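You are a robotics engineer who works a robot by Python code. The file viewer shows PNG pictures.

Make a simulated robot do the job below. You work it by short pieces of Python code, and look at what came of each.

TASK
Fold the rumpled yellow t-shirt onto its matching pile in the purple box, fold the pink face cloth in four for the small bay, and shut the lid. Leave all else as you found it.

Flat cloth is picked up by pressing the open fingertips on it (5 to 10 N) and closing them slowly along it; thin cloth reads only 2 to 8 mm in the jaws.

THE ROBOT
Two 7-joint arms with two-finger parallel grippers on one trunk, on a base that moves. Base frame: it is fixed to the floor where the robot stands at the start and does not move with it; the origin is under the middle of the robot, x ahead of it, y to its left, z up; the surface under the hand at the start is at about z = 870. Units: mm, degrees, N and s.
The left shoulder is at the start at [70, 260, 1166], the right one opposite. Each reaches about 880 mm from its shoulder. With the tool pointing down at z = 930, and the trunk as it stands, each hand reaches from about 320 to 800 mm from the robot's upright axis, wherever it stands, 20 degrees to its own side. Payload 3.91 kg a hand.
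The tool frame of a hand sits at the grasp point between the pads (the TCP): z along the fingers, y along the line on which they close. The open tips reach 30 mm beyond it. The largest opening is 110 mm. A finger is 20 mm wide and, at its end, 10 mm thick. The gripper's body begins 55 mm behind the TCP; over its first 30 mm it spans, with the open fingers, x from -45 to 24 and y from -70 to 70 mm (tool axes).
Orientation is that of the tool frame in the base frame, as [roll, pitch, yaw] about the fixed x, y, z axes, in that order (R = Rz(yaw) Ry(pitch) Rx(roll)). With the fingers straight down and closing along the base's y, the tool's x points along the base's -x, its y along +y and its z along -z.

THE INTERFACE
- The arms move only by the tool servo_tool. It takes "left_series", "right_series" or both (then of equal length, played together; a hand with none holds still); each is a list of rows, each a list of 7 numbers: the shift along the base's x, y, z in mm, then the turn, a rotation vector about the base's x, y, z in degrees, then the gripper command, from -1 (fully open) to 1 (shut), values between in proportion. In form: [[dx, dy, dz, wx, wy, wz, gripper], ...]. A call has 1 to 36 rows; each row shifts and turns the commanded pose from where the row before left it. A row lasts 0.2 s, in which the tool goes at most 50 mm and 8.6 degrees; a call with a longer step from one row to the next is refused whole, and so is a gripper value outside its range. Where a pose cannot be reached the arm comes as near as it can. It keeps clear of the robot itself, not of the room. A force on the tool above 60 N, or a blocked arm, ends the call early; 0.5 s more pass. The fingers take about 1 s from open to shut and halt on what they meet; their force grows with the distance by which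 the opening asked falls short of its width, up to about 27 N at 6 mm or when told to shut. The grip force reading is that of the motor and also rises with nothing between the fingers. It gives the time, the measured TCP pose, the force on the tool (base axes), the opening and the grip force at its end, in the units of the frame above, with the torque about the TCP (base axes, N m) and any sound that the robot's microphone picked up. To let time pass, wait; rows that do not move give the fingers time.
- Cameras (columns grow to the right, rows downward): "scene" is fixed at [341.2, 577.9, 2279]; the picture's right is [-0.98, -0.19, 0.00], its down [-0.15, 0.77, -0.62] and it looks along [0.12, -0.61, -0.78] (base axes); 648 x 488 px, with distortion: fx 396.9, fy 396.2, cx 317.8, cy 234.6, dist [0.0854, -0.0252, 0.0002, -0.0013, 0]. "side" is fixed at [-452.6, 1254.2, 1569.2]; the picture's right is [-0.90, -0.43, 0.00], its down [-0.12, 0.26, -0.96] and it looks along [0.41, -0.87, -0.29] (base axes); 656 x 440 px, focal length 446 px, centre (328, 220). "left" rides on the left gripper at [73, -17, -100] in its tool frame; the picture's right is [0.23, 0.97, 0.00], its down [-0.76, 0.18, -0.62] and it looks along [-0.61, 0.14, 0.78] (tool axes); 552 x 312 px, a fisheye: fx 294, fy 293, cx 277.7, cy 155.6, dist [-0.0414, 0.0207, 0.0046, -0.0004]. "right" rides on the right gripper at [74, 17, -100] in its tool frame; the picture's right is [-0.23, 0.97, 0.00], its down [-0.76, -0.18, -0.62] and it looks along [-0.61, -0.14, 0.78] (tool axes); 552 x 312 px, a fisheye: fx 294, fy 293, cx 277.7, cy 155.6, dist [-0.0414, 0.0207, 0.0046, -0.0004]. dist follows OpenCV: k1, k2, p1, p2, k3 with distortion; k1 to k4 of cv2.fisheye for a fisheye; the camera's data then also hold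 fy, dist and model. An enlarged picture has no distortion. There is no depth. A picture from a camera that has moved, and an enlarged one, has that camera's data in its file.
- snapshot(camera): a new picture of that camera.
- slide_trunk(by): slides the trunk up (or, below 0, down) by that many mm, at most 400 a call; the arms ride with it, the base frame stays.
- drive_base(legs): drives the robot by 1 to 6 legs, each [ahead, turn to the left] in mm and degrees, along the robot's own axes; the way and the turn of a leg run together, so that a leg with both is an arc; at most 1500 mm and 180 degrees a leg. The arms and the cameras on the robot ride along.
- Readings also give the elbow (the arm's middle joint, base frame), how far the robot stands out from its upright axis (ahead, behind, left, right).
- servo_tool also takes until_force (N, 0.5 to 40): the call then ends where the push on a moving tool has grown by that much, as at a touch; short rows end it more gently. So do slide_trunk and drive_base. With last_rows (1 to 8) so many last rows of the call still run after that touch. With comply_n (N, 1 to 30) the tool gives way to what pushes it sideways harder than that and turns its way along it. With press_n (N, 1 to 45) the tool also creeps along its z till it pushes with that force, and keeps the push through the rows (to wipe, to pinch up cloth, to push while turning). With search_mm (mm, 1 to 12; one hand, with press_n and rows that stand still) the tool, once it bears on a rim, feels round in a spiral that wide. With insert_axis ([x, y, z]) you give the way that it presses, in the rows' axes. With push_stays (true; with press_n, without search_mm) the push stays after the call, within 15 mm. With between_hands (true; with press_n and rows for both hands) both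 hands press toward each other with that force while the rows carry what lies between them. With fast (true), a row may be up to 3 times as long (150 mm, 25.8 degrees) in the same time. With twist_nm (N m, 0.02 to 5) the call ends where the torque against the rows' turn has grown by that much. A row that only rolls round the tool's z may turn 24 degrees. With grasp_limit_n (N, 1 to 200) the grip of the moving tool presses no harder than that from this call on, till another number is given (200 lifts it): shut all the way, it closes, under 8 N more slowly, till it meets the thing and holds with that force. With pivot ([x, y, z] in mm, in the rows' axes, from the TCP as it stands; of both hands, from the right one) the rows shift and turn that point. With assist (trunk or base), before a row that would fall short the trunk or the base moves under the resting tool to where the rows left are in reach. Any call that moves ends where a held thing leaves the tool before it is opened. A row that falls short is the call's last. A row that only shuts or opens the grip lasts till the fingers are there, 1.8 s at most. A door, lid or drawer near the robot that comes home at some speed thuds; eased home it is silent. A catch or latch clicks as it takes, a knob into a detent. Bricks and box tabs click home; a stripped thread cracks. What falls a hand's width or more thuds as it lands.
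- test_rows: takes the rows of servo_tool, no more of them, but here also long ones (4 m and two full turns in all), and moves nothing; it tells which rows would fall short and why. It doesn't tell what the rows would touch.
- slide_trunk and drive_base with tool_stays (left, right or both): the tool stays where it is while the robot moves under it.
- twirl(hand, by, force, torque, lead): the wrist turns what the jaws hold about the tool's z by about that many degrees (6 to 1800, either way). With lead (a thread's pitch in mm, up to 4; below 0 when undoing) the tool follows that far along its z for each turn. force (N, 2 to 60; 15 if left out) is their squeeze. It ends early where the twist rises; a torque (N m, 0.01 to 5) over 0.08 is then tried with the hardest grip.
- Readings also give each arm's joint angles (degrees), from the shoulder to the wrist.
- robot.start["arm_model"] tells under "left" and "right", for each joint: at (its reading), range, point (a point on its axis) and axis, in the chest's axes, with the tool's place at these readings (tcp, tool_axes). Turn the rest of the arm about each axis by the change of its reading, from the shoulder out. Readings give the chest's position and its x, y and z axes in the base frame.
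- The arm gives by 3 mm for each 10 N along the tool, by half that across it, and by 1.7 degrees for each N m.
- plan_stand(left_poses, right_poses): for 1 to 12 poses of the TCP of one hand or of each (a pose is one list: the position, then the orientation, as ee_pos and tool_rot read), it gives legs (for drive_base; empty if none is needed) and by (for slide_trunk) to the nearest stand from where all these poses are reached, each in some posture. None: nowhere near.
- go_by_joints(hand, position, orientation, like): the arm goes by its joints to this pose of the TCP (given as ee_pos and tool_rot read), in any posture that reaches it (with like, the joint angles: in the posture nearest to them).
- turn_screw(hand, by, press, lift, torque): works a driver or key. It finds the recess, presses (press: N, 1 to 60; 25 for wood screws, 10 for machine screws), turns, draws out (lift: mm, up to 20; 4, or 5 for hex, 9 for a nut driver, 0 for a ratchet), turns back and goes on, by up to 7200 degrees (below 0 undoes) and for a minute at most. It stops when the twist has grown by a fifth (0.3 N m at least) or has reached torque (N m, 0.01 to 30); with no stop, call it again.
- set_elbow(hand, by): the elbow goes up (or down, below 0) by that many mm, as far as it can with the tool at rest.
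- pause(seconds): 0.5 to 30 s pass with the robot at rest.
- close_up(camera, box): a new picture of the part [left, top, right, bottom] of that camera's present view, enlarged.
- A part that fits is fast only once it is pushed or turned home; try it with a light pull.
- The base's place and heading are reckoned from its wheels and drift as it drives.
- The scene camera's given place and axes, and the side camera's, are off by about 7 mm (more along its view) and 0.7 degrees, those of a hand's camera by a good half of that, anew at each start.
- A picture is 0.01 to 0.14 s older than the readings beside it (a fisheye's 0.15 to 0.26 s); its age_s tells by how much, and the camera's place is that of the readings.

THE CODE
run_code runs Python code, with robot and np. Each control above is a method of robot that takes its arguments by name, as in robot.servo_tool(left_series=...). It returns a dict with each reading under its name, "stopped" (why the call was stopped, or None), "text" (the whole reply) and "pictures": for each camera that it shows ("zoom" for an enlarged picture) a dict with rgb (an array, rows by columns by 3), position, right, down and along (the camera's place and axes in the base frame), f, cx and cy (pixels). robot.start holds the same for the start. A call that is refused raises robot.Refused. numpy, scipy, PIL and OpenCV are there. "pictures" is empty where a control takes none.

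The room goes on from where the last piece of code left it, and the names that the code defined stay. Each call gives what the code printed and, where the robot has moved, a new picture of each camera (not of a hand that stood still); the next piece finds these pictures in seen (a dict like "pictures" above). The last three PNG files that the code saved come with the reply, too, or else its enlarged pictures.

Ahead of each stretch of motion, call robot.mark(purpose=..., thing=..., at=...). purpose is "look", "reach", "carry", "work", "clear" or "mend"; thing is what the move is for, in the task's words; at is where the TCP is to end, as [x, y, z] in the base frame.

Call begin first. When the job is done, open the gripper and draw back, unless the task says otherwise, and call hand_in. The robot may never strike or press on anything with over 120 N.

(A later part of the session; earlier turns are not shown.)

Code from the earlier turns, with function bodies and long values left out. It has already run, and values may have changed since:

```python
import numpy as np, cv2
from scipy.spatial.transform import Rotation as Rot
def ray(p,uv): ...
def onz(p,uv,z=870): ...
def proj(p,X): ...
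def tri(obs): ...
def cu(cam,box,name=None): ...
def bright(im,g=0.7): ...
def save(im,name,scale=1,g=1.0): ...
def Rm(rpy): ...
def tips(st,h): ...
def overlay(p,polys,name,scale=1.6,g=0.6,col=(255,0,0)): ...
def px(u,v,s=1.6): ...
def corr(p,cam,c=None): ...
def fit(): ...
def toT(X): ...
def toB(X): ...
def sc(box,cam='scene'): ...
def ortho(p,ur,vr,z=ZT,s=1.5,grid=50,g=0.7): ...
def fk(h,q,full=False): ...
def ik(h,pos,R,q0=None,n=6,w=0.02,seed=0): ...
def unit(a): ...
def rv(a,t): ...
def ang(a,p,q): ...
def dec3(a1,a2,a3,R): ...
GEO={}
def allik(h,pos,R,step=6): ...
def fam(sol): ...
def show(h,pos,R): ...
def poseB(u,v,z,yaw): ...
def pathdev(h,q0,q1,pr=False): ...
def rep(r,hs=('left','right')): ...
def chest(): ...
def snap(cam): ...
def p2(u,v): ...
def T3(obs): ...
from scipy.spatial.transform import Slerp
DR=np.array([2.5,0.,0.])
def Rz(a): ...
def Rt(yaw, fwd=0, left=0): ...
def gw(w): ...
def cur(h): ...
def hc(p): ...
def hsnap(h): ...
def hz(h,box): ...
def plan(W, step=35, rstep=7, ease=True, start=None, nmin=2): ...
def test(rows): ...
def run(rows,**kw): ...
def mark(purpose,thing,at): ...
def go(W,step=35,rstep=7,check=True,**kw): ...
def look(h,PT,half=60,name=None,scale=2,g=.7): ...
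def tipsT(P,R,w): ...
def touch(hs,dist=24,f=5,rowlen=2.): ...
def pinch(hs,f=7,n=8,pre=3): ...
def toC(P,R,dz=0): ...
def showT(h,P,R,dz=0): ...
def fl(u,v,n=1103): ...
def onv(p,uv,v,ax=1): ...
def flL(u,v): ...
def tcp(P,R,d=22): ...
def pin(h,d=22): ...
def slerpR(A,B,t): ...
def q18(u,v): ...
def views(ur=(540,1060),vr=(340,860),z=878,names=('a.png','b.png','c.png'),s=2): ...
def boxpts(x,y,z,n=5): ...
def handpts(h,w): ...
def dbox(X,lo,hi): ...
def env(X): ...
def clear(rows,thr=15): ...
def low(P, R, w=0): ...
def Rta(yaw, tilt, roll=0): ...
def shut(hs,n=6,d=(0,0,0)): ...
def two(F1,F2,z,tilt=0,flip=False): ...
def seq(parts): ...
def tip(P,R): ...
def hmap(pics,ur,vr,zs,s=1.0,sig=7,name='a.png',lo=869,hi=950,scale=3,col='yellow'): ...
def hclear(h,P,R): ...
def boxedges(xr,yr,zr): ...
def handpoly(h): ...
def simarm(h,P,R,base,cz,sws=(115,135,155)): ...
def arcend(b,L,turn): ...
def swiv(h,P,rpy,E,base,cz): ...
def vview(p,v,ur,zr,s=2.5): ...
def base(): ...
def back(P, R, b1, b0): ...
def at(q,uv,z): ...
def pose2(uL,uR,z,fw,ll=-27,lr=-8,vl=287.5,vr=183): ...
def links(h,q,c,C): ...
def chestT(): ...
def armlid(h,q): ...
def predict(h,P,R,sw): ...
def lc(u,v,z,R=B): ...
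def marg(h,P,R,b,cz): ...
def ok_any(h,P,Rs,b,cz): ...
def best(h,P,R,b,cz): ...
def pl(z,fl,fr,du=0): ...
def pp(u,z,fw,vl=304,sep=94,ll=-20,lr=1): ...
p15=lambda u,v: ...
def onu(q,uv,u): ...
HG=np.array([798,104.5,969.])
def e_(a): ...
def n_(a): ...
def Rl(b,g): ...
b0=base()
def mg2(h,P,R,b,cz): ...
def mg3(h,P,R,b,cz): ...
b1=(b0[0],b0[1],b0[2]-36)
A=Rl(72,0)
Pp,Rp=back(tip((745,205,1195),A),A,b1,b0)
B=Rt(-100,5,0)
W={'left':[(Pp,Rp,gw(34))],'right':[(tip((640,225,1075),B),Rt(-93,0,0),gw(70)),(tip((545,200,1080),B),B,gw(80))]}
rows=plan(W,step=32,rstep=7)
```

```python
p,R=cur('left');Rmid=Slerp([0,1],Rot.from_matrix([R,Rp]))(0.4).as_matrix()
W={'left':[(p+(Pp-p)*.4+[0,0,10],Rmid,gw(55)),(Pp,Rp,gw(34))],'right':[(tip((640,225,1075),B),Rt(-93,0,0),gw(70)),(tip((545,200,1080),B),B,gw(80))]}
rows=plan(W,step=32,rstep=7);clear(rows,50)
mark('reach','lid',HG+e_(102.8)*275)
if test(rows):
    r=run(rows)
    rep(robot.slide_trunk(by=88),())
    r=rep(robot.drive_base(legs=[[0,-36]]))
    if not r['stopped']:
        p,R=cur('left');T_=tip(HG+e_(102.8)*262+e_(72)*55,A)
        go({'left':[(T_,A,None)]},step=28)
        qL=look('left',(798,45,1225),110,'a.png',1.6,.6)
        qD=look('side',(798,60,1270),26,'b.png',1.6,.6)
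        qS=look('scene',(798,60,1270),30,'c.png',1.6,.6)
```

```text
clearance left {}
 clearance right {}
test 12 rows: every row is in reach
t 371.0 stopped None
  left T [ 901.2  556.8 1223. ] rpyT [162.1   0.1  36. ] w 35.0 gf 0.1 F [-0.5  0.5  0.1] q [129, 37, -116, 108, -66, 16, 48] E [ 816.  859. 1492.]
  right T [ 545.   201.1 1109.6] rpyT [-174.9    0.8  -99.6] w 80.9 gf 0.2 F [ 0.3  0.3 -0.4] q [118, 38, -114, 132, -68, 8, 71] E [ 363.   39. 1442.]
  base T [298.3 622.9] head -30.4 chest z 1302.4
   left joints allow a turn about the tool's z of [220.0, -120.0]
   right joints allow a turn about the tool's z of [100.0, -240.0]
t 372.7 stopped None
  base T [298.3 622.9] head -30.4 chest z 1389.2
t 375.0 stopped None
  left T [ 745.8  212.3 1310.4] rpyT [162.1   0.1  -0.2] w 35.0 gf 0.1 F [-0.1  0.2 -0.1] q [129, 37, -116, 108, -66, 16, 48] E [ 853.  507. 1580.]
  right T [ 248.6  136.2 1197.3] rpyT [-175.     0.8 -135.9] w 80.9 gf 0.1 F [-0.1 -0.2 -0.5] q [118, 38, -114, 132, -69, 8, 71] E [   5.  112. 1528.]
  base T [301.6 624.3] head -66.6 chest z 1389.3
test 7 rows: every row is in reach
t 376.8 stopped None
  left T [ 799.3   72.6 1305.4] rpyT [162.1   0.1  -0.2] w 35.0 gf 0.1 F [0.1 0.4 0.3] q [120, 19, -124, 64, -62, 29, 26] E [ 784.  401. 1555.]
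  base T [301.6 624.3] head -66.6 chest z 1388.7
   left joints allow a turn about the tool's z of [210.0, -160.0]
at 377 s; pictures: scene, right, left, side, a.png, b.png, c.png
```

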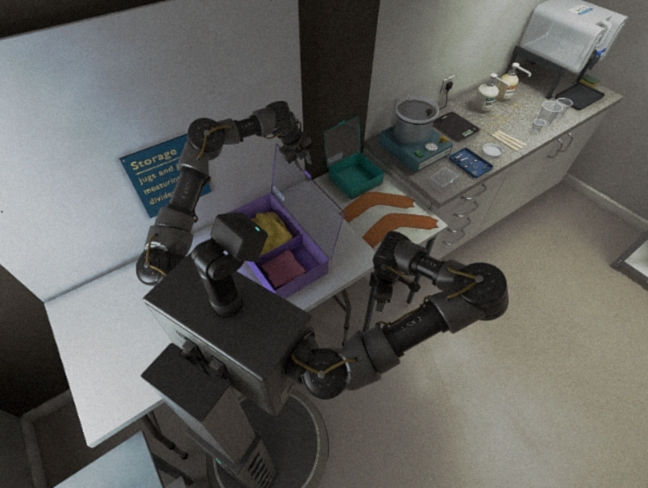

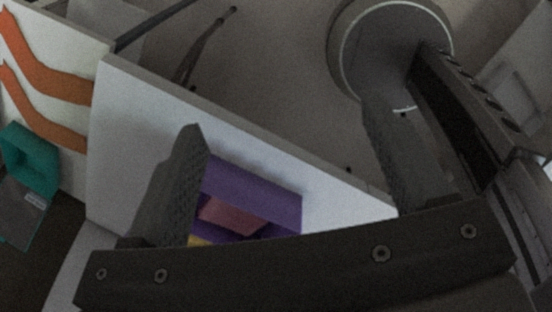

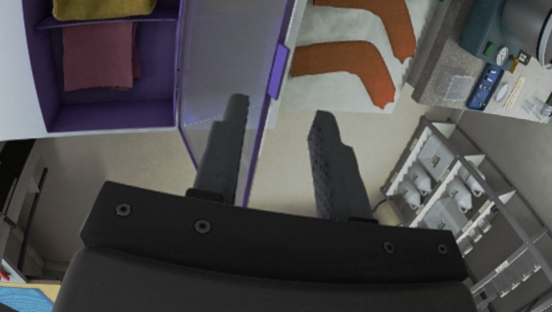

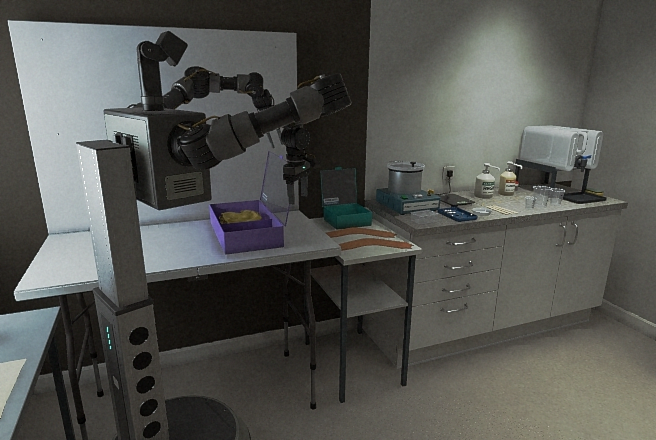

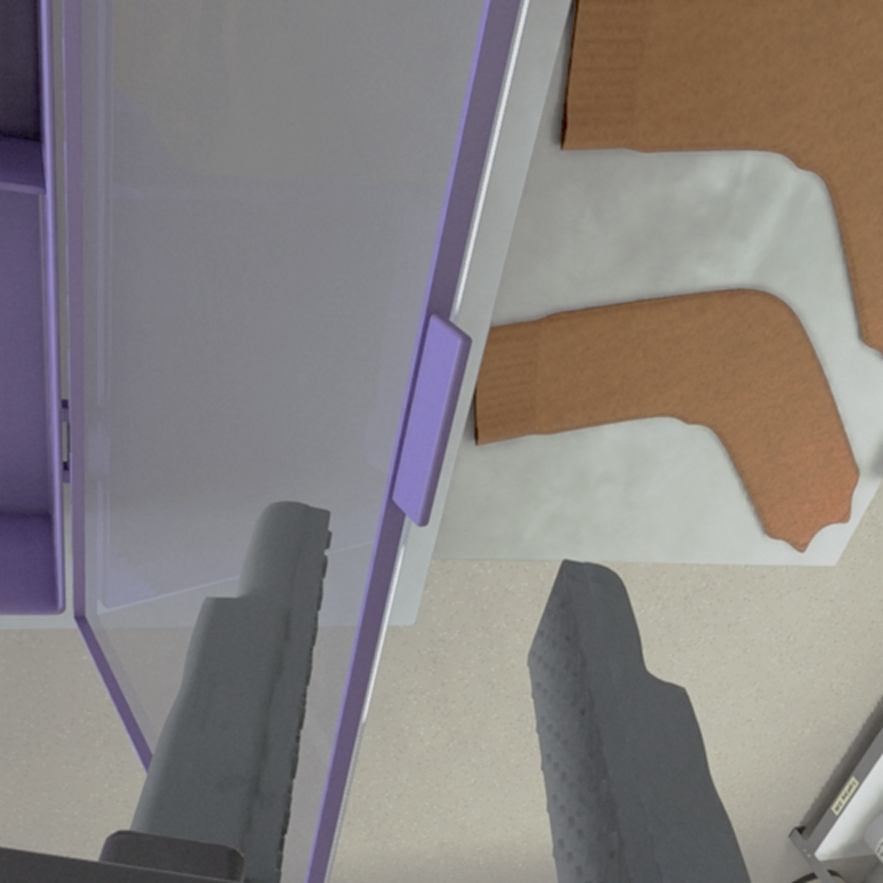

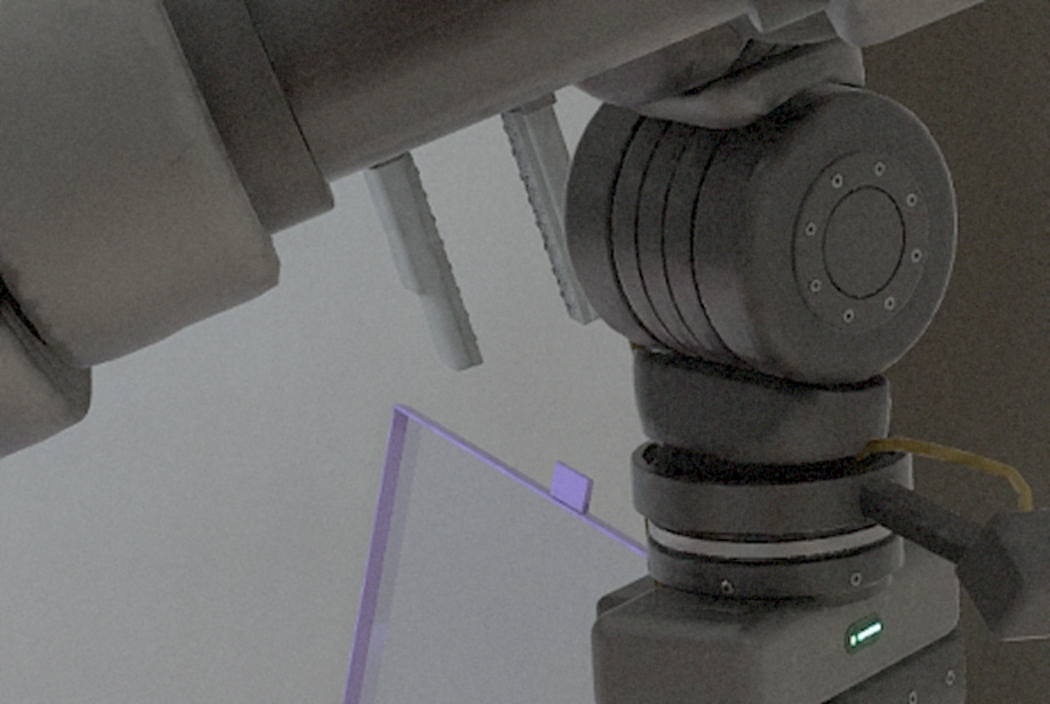

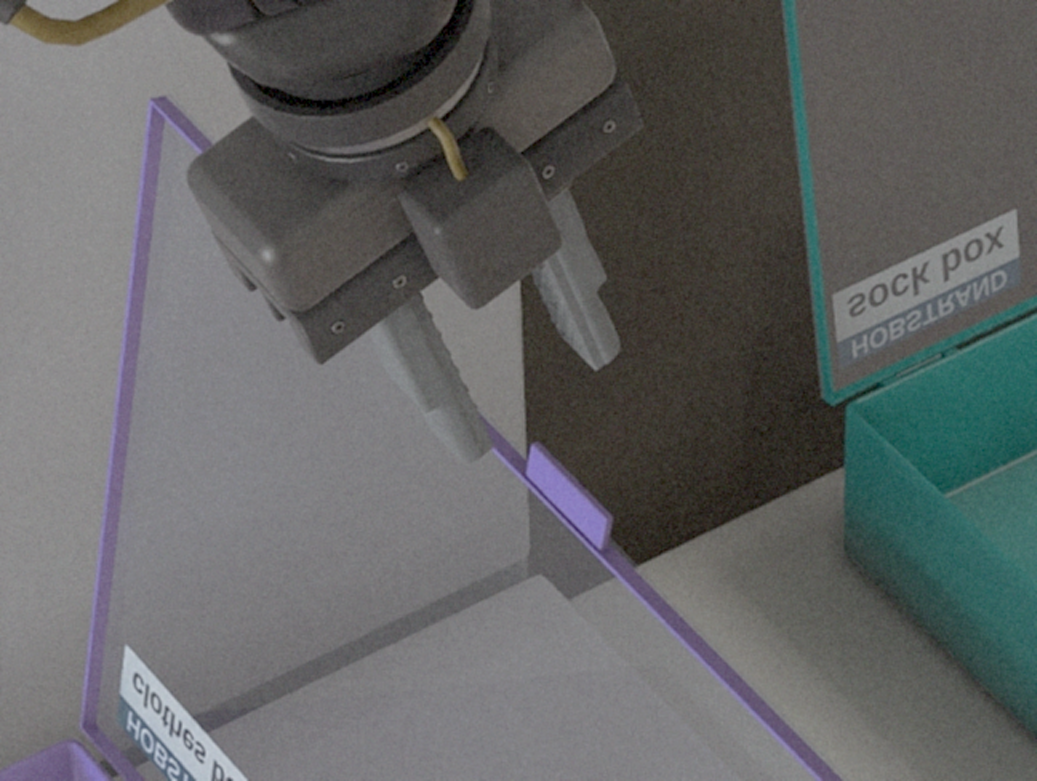

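```python
print('tab far',at(qL,px(470,338),1230),'near',at(qL,px(426,526),1230),' expected (817.5,44) (778.5,44)')
print('box nearR',at(qL,px(64,612),968),'lid near top',at(hsnap('left'),np.array([[251,205]]),1218))
p,R=cur('left')
overlay(qD,tipsT(p,R,35),'a.png',1.6,.6);overlay(qS,tipsT(p,R,35),'b.png',1.6,.6)
```

```text
tab far [ 814.8   44.9 1230. ] near [ 775.9   44.3 1230. ]  expected (817.5,44) (778.5,44)
box nearR [568.1 106.  968. ] lid near top [ 647.5   38.9 1218. ]
at 377 s; pictures: a.png, b.png
```

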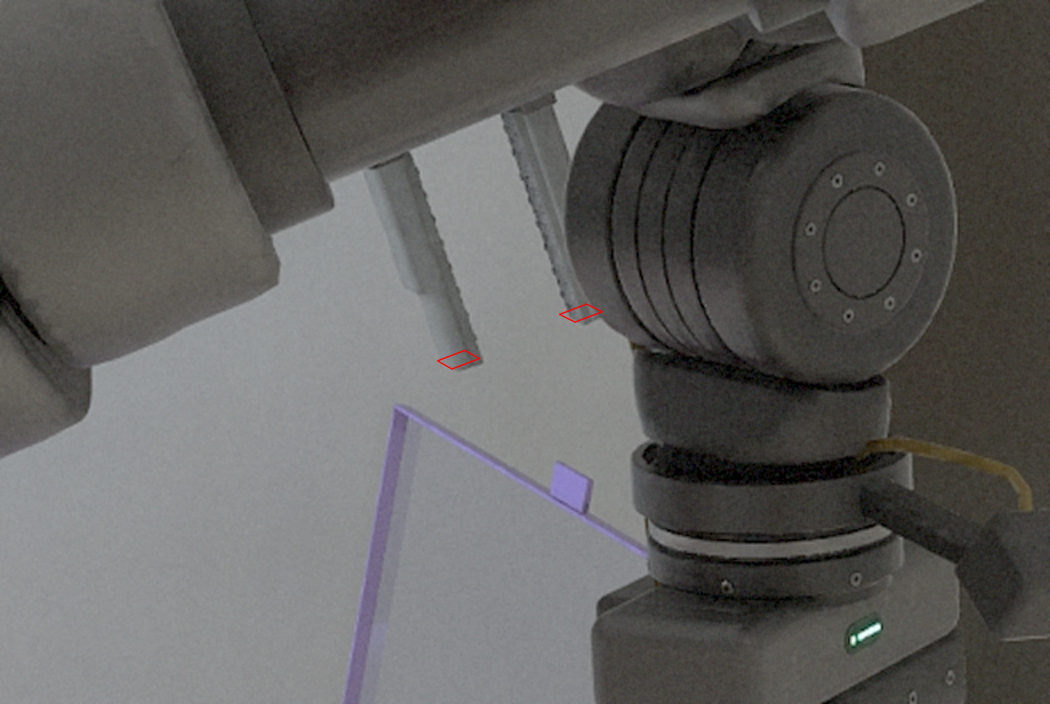

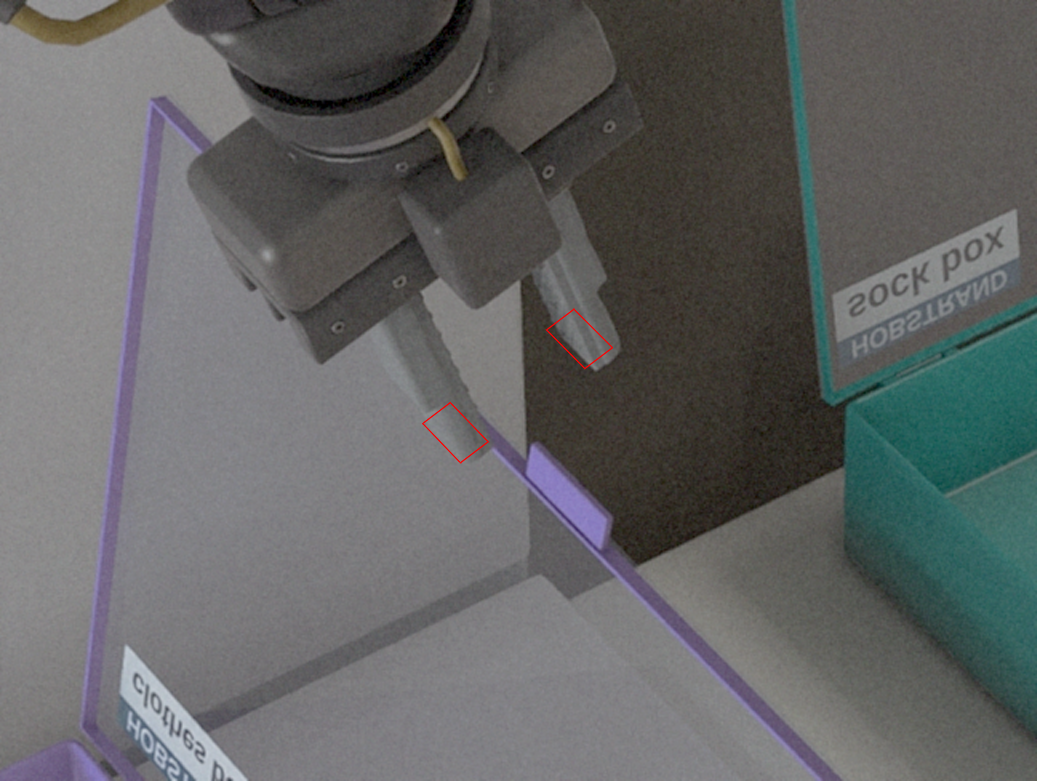

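```python
DR[:]=[1.5,1.7,0]
H2=np.array([798,102.5,966.]);wl=32
def lidpose(a,r=249.5):
    b=np.interp(a,[0,20,40,60,102.4],[42,50,56,62,72]);R=Rl(b,0);return (tip(H2+e_(a)*r,R),R,gw(wl))
P0=lidpose(101.2)
rows=plan({'left':[(P0[0]+e_(80)*32,P0[1],gw(wl)),P0]},step=14)
full=plan({'left':[(P0[0]+e_(80)*32,P0[1],gw(wl)),P0]+[lidpose(a) for a in(90,75,60,45,30,15,0,-2)]},step=30)
if test(full):
    mark('reach','lid',P0[0]);run(rows)
    mark('work','lid',lidpose(0)[0])
    r=run(plan({'left':[lidpose(a) for a in(97,93)]},step=6,ease=False),until_force=5)
    qL=look('left',H2+e_(93)*258,110,'a.png',1.6,.6)
    qD=look('side',(798,150,1080),60,'b.png',1.6,.6)
```

```text
test 20 rows: every row is in reach
t 378.5 stopped None
  left T [ 799.6   64.9 1239. ] rpyT [161.5   0.    0.3] w 32.2 gf 0.1 F [0.2 0.7 0.4] q [113, 21, -123, 66, -58, 22, 28] E [ 799.  392. 1515.]
  base T [301.6 624.3] head -66.6 chest z 1388.7
   left joints allow a turn about the tool's z of [210.0, -160.0]
t 380.5 stopped None
  left T [ 799.   101.8 1243.8] rpyT [159.9  -0.4  -0.1] w 32.2 gf 0.1 F [-0.1  0.3 -0.9] q [116, 28, -122, 80, -57, 16, 32] E [ 830.  429. 1527.]
  base T [301.6 624.3] head -66.6 chest z 1389.2
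   left joints allow a turn about the tool's z of [210.0, -150.0]
at 381 s; pictures: scene, left, side, a.png, b.png
```

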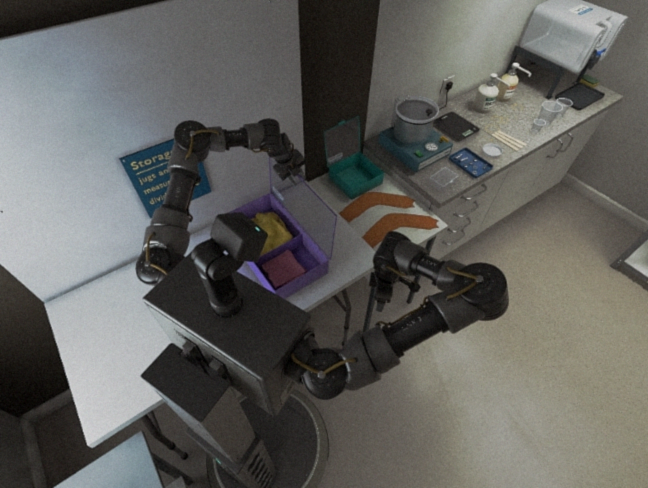

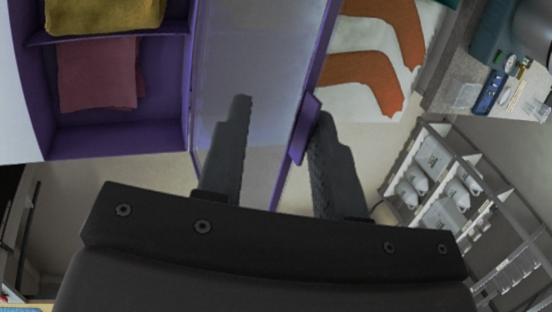

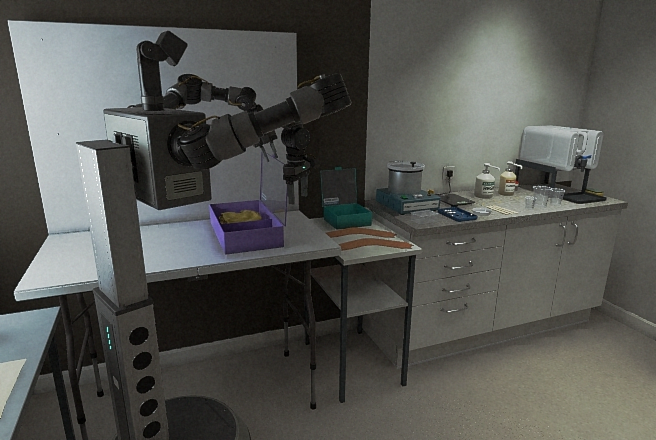

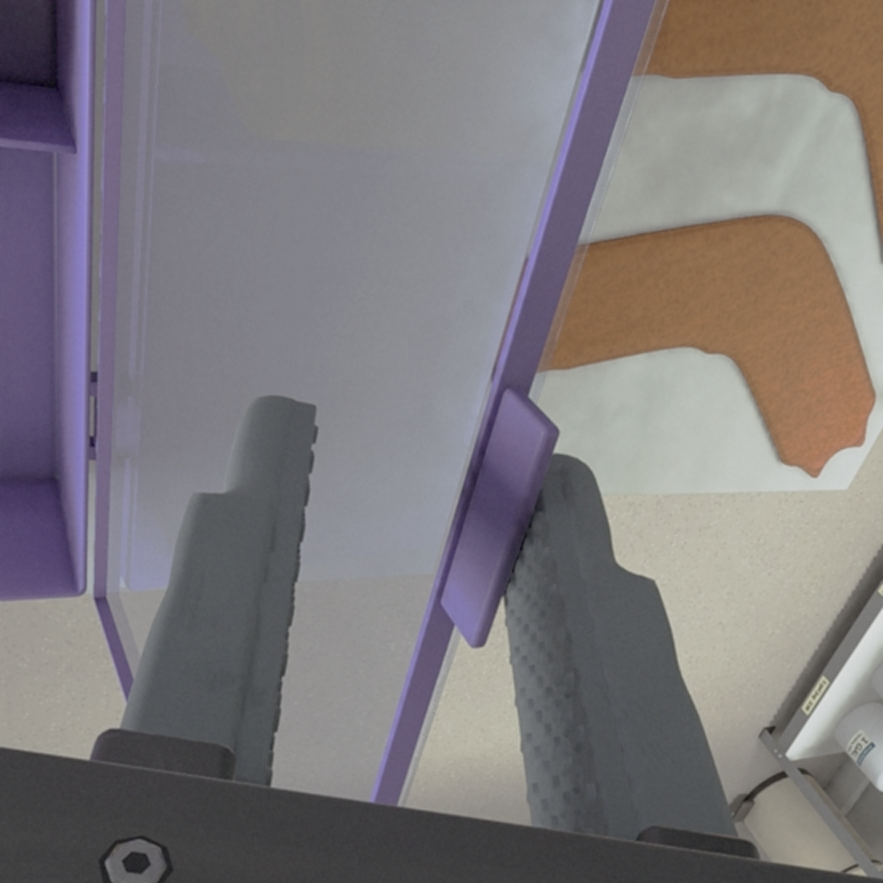

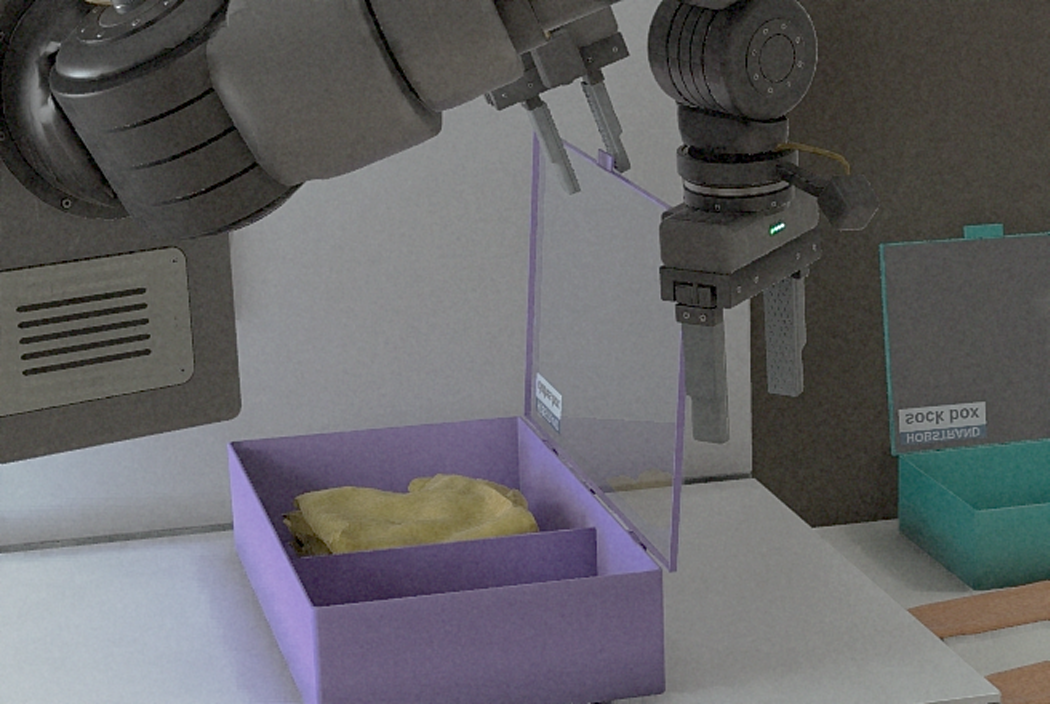

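```python
rows=plan({'left':[lidpose(a) for a in(85,76,68,60,52,44,36,28,20,13,7)]},step=17)
if test(rows):
    r=run(rows)
    qL=look('left',H2+e_(7)*258,100,'a.png',1.6,.6)
    qD=look('side',(798,300,1000),50,'b.png',1.6,.6)
    p,R=cur('left');print(p+R[:,2]*30)
    def uview(q,u,vr,zr,s=6):
        vs=np.arange(vr[1],vr[0],-1/s);zs=np.arange(zr[1],zr[0],-1/s);V_,Z=np.meshgrid(vs,zs)
        uv=proj(q,toB(np.stack([np.full(V_.size,u),V_.ravel(),Z.ravel()],1))).reshape(*V_.shape,2).astype(np.float32)
        im=cv2.remap(bright(q['rgb'],.6),uv[...,0],uv[...,1],cv2.INTER_CUBIC)
        for v in range(int(np.ceil(vr[0]/10))*10,int(vr[1]),10):
            x=int((vr[1]-v)*s);cv2.line(im,(x,0),(x,im.shape[0]),(0,200,200),1);cv2.putText(im,str(v),(x-12,12),0,.4,(255,0,0),1,cv2.LINE_AA)
        for z in range(int(np.ceil(zr[0]/10))*10,int(zr[1]),10):
            y=int((zr[1]-z)*s);cv2.line(im,(0,y),(im.shape[1],y),(0,200,200),1);cv2.putText(im,str(z),(2,y+4),0,.4,(255,0,0),1,cv2.LINE_AA)
        return im
    save(uview(qL,808,(310,420),(940,1040),8),'c.png')
```

```text
test 25 rows: every row is in reach
t 386.1 stopped None
  left T [ 799.9  373.5 1017.3] rpyT [134.8   0.2   0.1] w 32.4 gf 0.1 F [ 0.3  1.3 -0.2] q [71, 78, -121, 127, 5, -32, -14] E [ 936.  716. 1339.]
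  base T [301.6 624.3] head -66.6 chest z 1389.2
   left joints allow a turn about the tool's z of [160.0, -180.0]
[798.3 350.5 996.2]
at 386 s; pictures: scene, left, side, a.png, b.png, c.png
```

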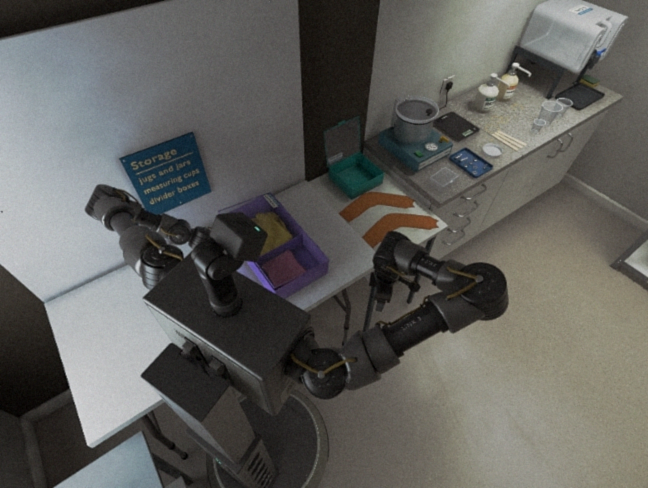

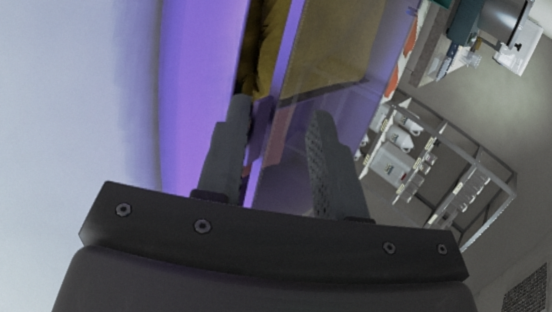

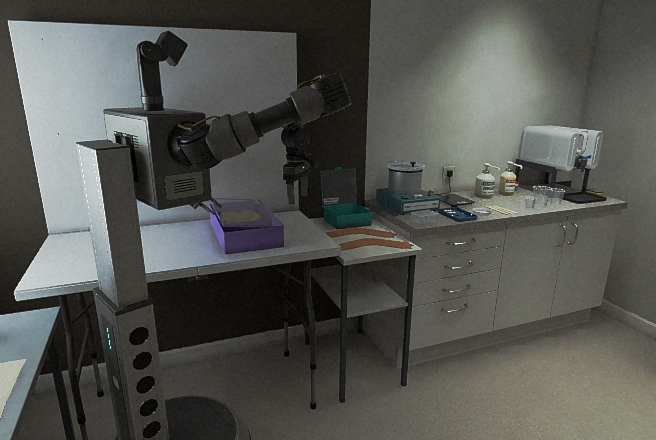

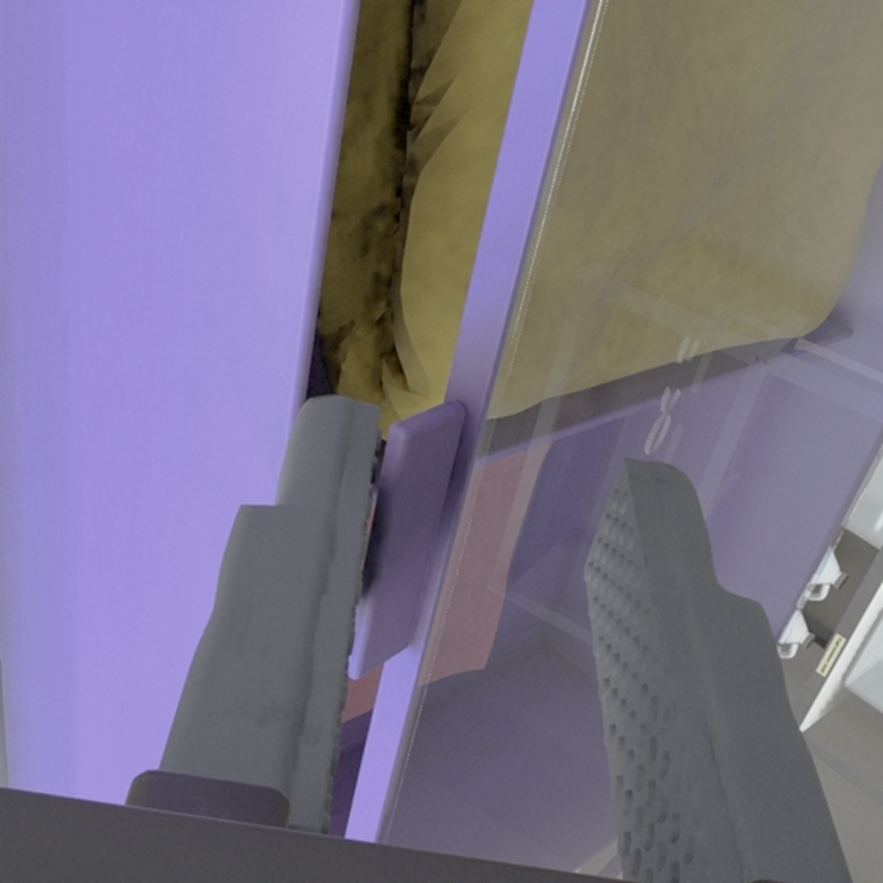

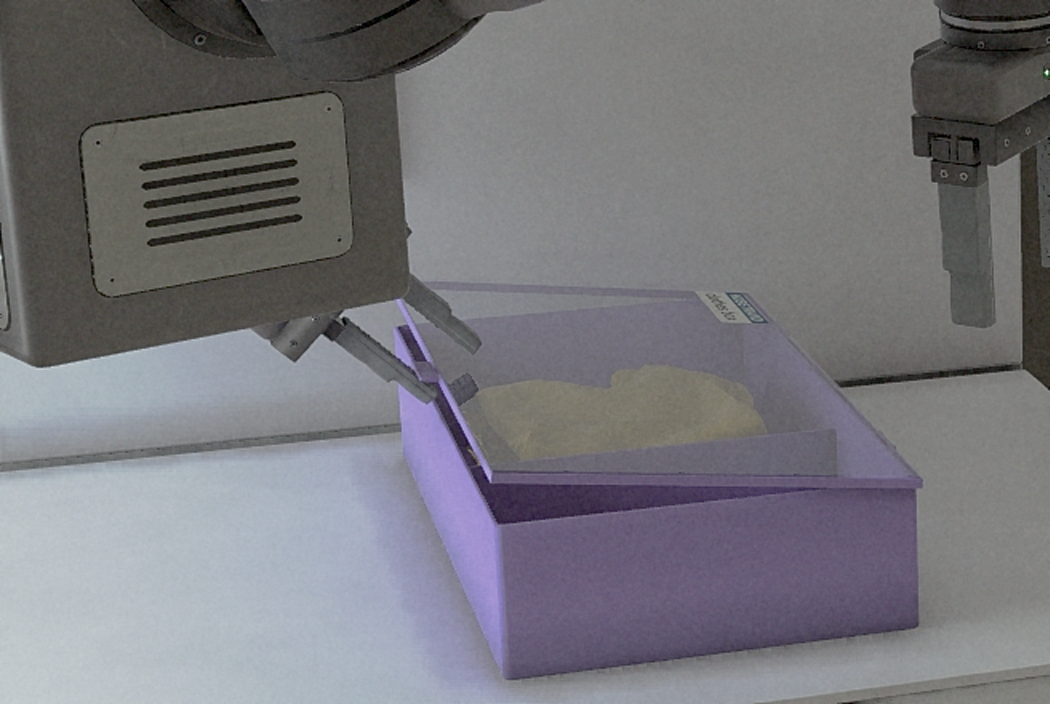

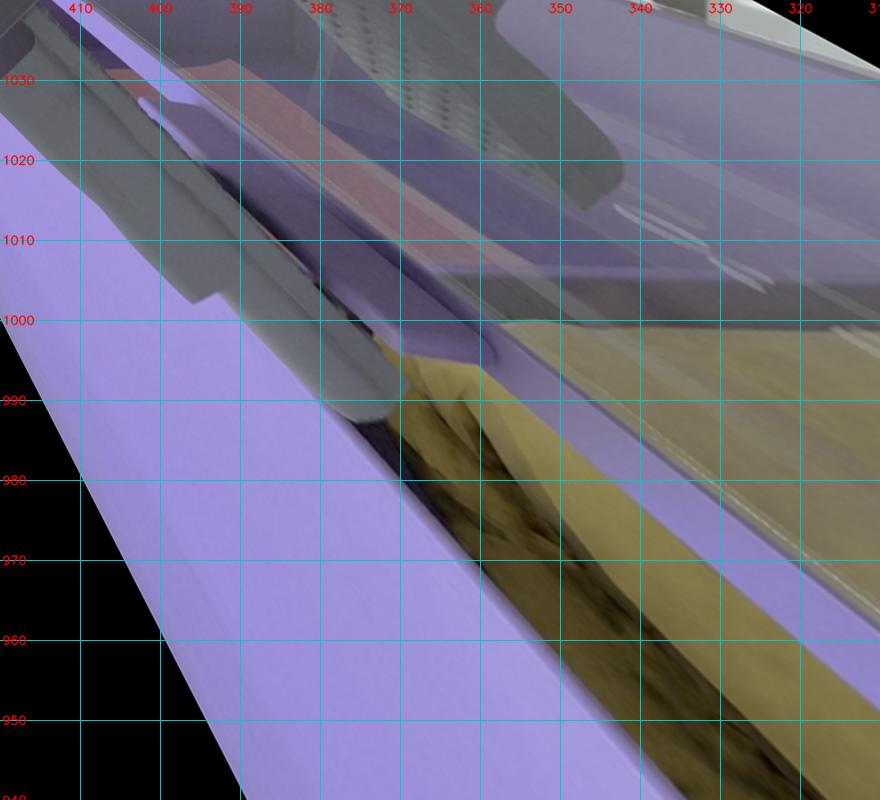

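```python
R=Rl(42,0)
rows=plan({'left':[(tip((798,351.5,980),R),R,None),(tip((798,352,968),R),R,None),(tip((798,352,952),R),R,None)]},step=3.5,ease=False)
if test(rows):
    r=run(rows,until_force=8)
    print(r['text'])
    p,R=cur('left');print(p+R[:,2]*30)
    qL=look('left',H2+e_(0)*258,100,'a.png',1.6,.6)
    qD=look('side',(700,250,960),40,'b.png',1.6,.6)
```

```text
test 13 rows: every row is in reach
t 389.4 stopped stopped in row 13 (left hand): the force on the tool changed by as much as was asked; the commanded pose now lies on the row's line, as far along as the tool got
  left T [799.4 375.2 978.1] rpyT [131.9   0.1  -0.3] w 32.4 gf 0.0 F [0.  0.7 1. ] q [62, 74, -122, 121, 19, -28, -21] E [ 933.  703. 1312.]
  base T [301.6 624.3] head -66.6 chest z 1389.0
   left joints allow a turn about the tool's z of [150.0, -190.0]
   heard click
   stopped in row 13 (left hand) the force on the tool changed by as much as was asked; the commanded pose now lies on the row's line, as far along as the tool got
time: 389.4
left_ee_pos: [834.7, -288.3, 978.1]
left_tool_rot: [131.9, 0.1, -44.5]
left_contact_force: [0.5, 0.5, 1.0]
left_moment: [-0.05, 0.05, -0.03]
left_gripper_width: 32.4
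left_finger_force: 0.0
left_joint angles: [61.6, 73.6, -122.0, 120.9, 19.1, -28.0, -21.4]
left_elbow: [1159.0, -147.0, 1312.0]
right_ee_pos: [272.6, -75.2, 1197.3]
right_tool_rot: [-175.0, 0.8, -180.0]
right_contact_force: [-0.3, -0.2, -0.6]
right_moment: [0.02, -0.05, -0.02]
right_gripper_width: 80.9
right_finger_force: 0.0
right_joint angles: [118.4, 37.9, -113.8, 131.6, -68.7, 8.3, 70.7]
right_elbow: [82.0, 77.0, 1528.0]
left joints allow a turn about the tool's z of: [150.0, -190.0]
trunk travel left (down, up): [-899.0, 41.0]
robot x, y, heading: [651.5, 237.3, -110.8]
stands out: [480.0, 280.0, 690.0, 550.0]
chest position: [647.6, 239.8, 1389.0]
chest axes: [[-0.358, -0.9337, 0.0], [0.9337, -0.358, -0.0001], [0.0001, 0.0, 1.0]]
heard: click
stopped in row 13 (left hand): the force on the tool changed by as much as was asked; the commanded pose now lies on the row's line, as far along as the tool got
[797.7 351.2 958.1]
at 389 s; pictures: scene, left, side, a.png, b.png
```

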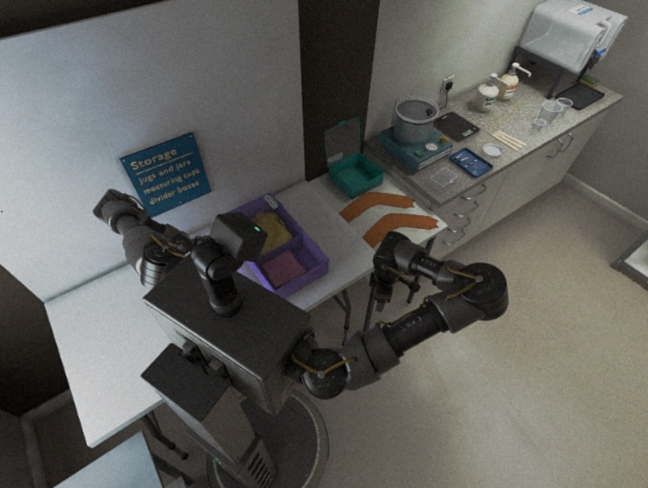

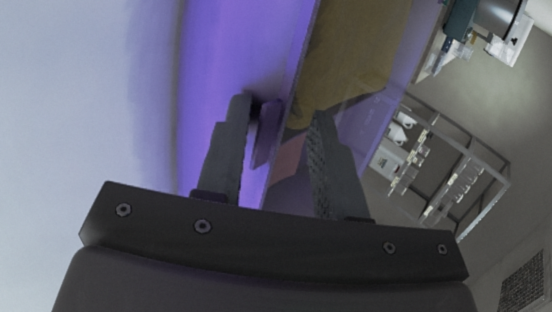

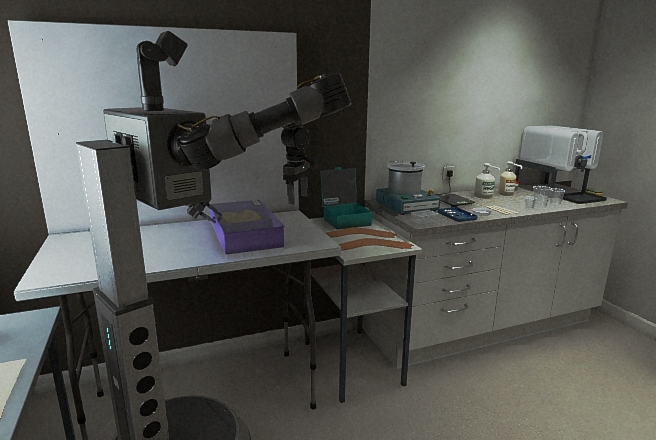

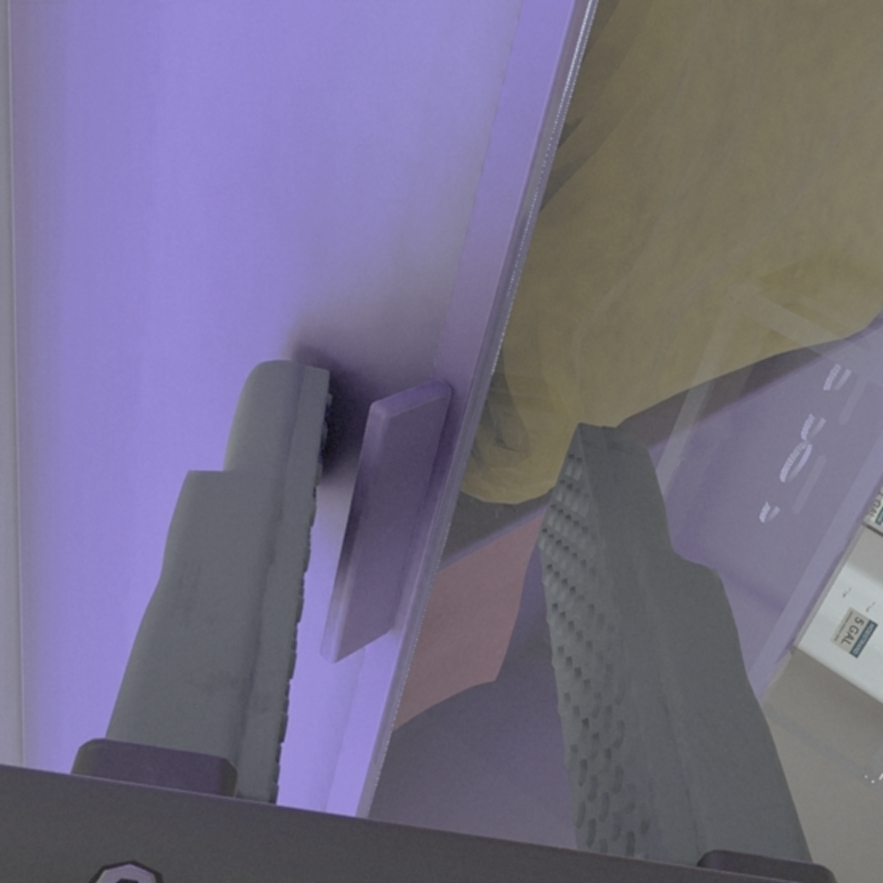

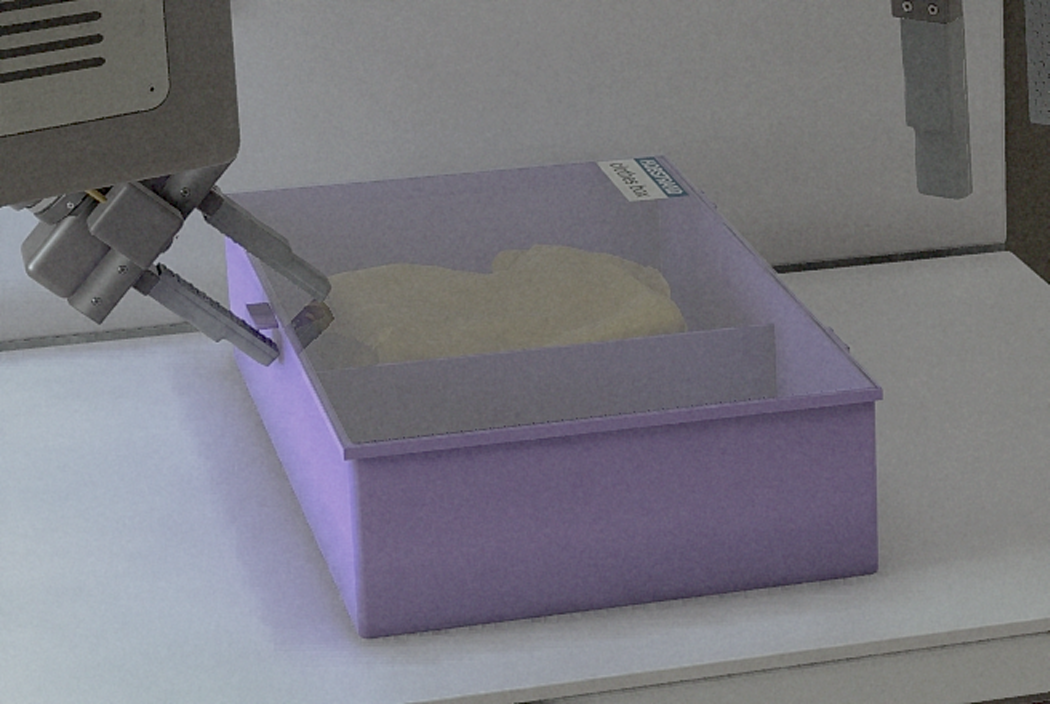

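```python
print('lid near-left top',onu(qD,px(345,448),564),'bottom',onu(qD,px(345,460),564),' near-right top',onu(qD,px(881,388),564),'bottom',onu(qD,px(882,400),564))
print('box bottom corners',onu(qD,px(364,638),568),onu(qD,px(878,572),568))
a=look('side',(566,360,968),9,'a.png',1.4,.6);b=look('side',(566,105,968),9,'b.png',1.4,.6)
```

```text
lid near-left top [564.  359.8 966.9] bottom [564.  360.2 961. ]  near-right top [564.  102.7 967.7] bottom [564.  102.3 961.5]
box bottom corners [568.  356.4 870.1] [568.  105.2 870.9]
at 389 s; pictures: a.png, b.png
```

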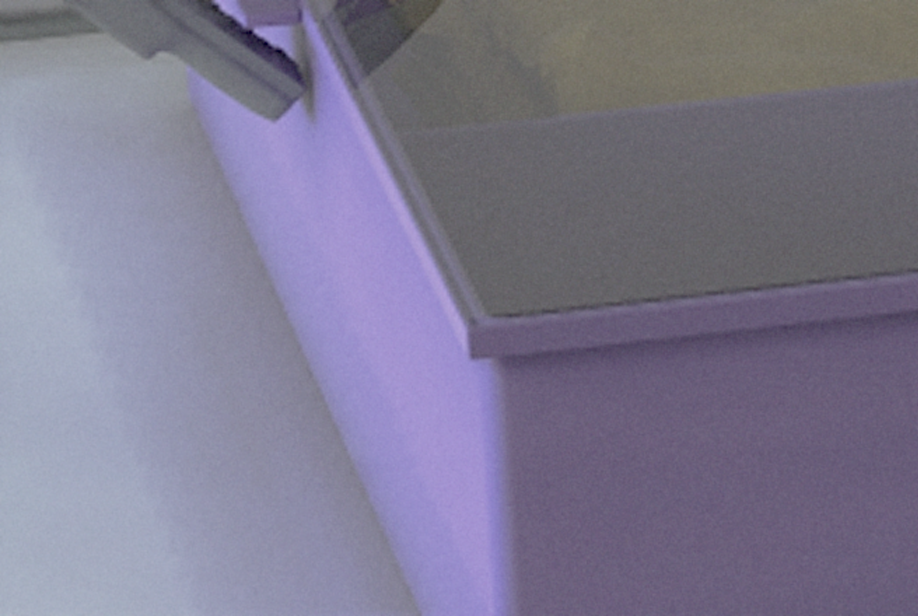

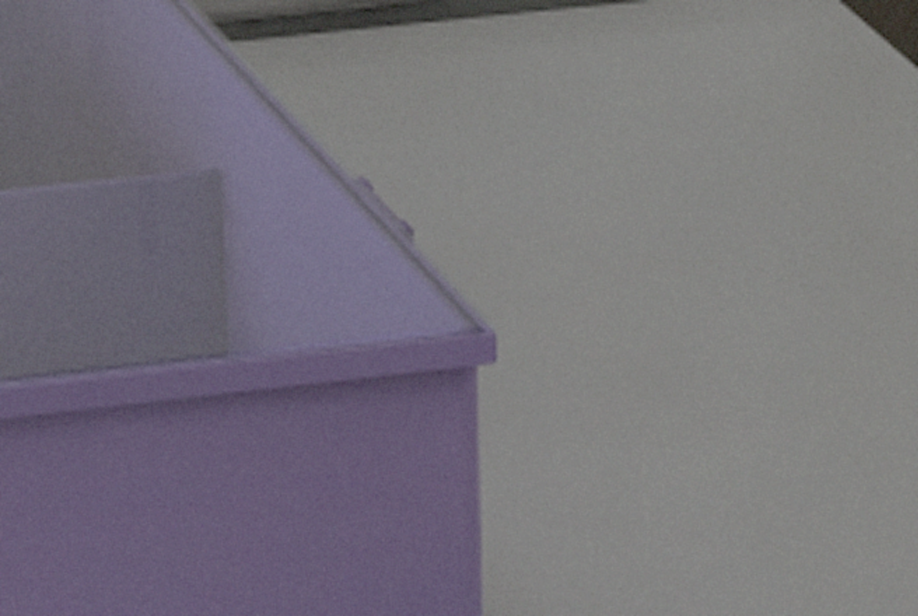

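```python
p,R=cur('left');R2=Rl(62,0)
W={'left':[(p+e_(42)*22+[0,1,0],R,gw(32)),(p+e_(42)*55+[0,1,0],R,gw(32)),(tip((850,470,1060),R2),R2,-1)]}
rows=plan(W,step=20,rstep=5)
r_=plan({'right':[(None,None,-1)]},nmin=len(rows['left']),ease=False)
rows['right']=r_['right']
mark('clear','lid',W['left'][-1][0])
if test(rows):
    r=run(rows)
    qS=look('scene',(796,235,950),55,'a.png',1.6,.6)
    qD=look('side',(760,235,940),48,'b.png',1.6,.6)
    qL=hsnap('left');save(qL['rgb'],'c.png',1.8,.7)
```

```text
test 10 rows: every row is in reach
t 391.7 stopped None
  left T [ 852.2  486.8 1085.9] rpyT [152.2   0.1   0.1] w 109.4 gf 0.0 F [0.  0.1 0.2] q [78, 98, -99, 135, -46, -17, 4] E [ 903.  831. 1389.]
  right T [ 248.   136.  1197.1] rpyT [-175.1    0.8 -135.8] w 109.9 gf 0.0 F [ 0.1 -0.4 -0.3] q [118, 38, -114, 132, -69, 8, 71] E [   5.  112. 1528.]
  base T [301.6 624.3] head -66.6 chest z 1389.1
   left joints allow a turn about the tool's z of [170.0, -160.0]
   right joints allow a turn about the tool's z of [100.0, -240.0]
at 392 s; pictures: scene, right, left, side, a.png, b.png, c.png
```

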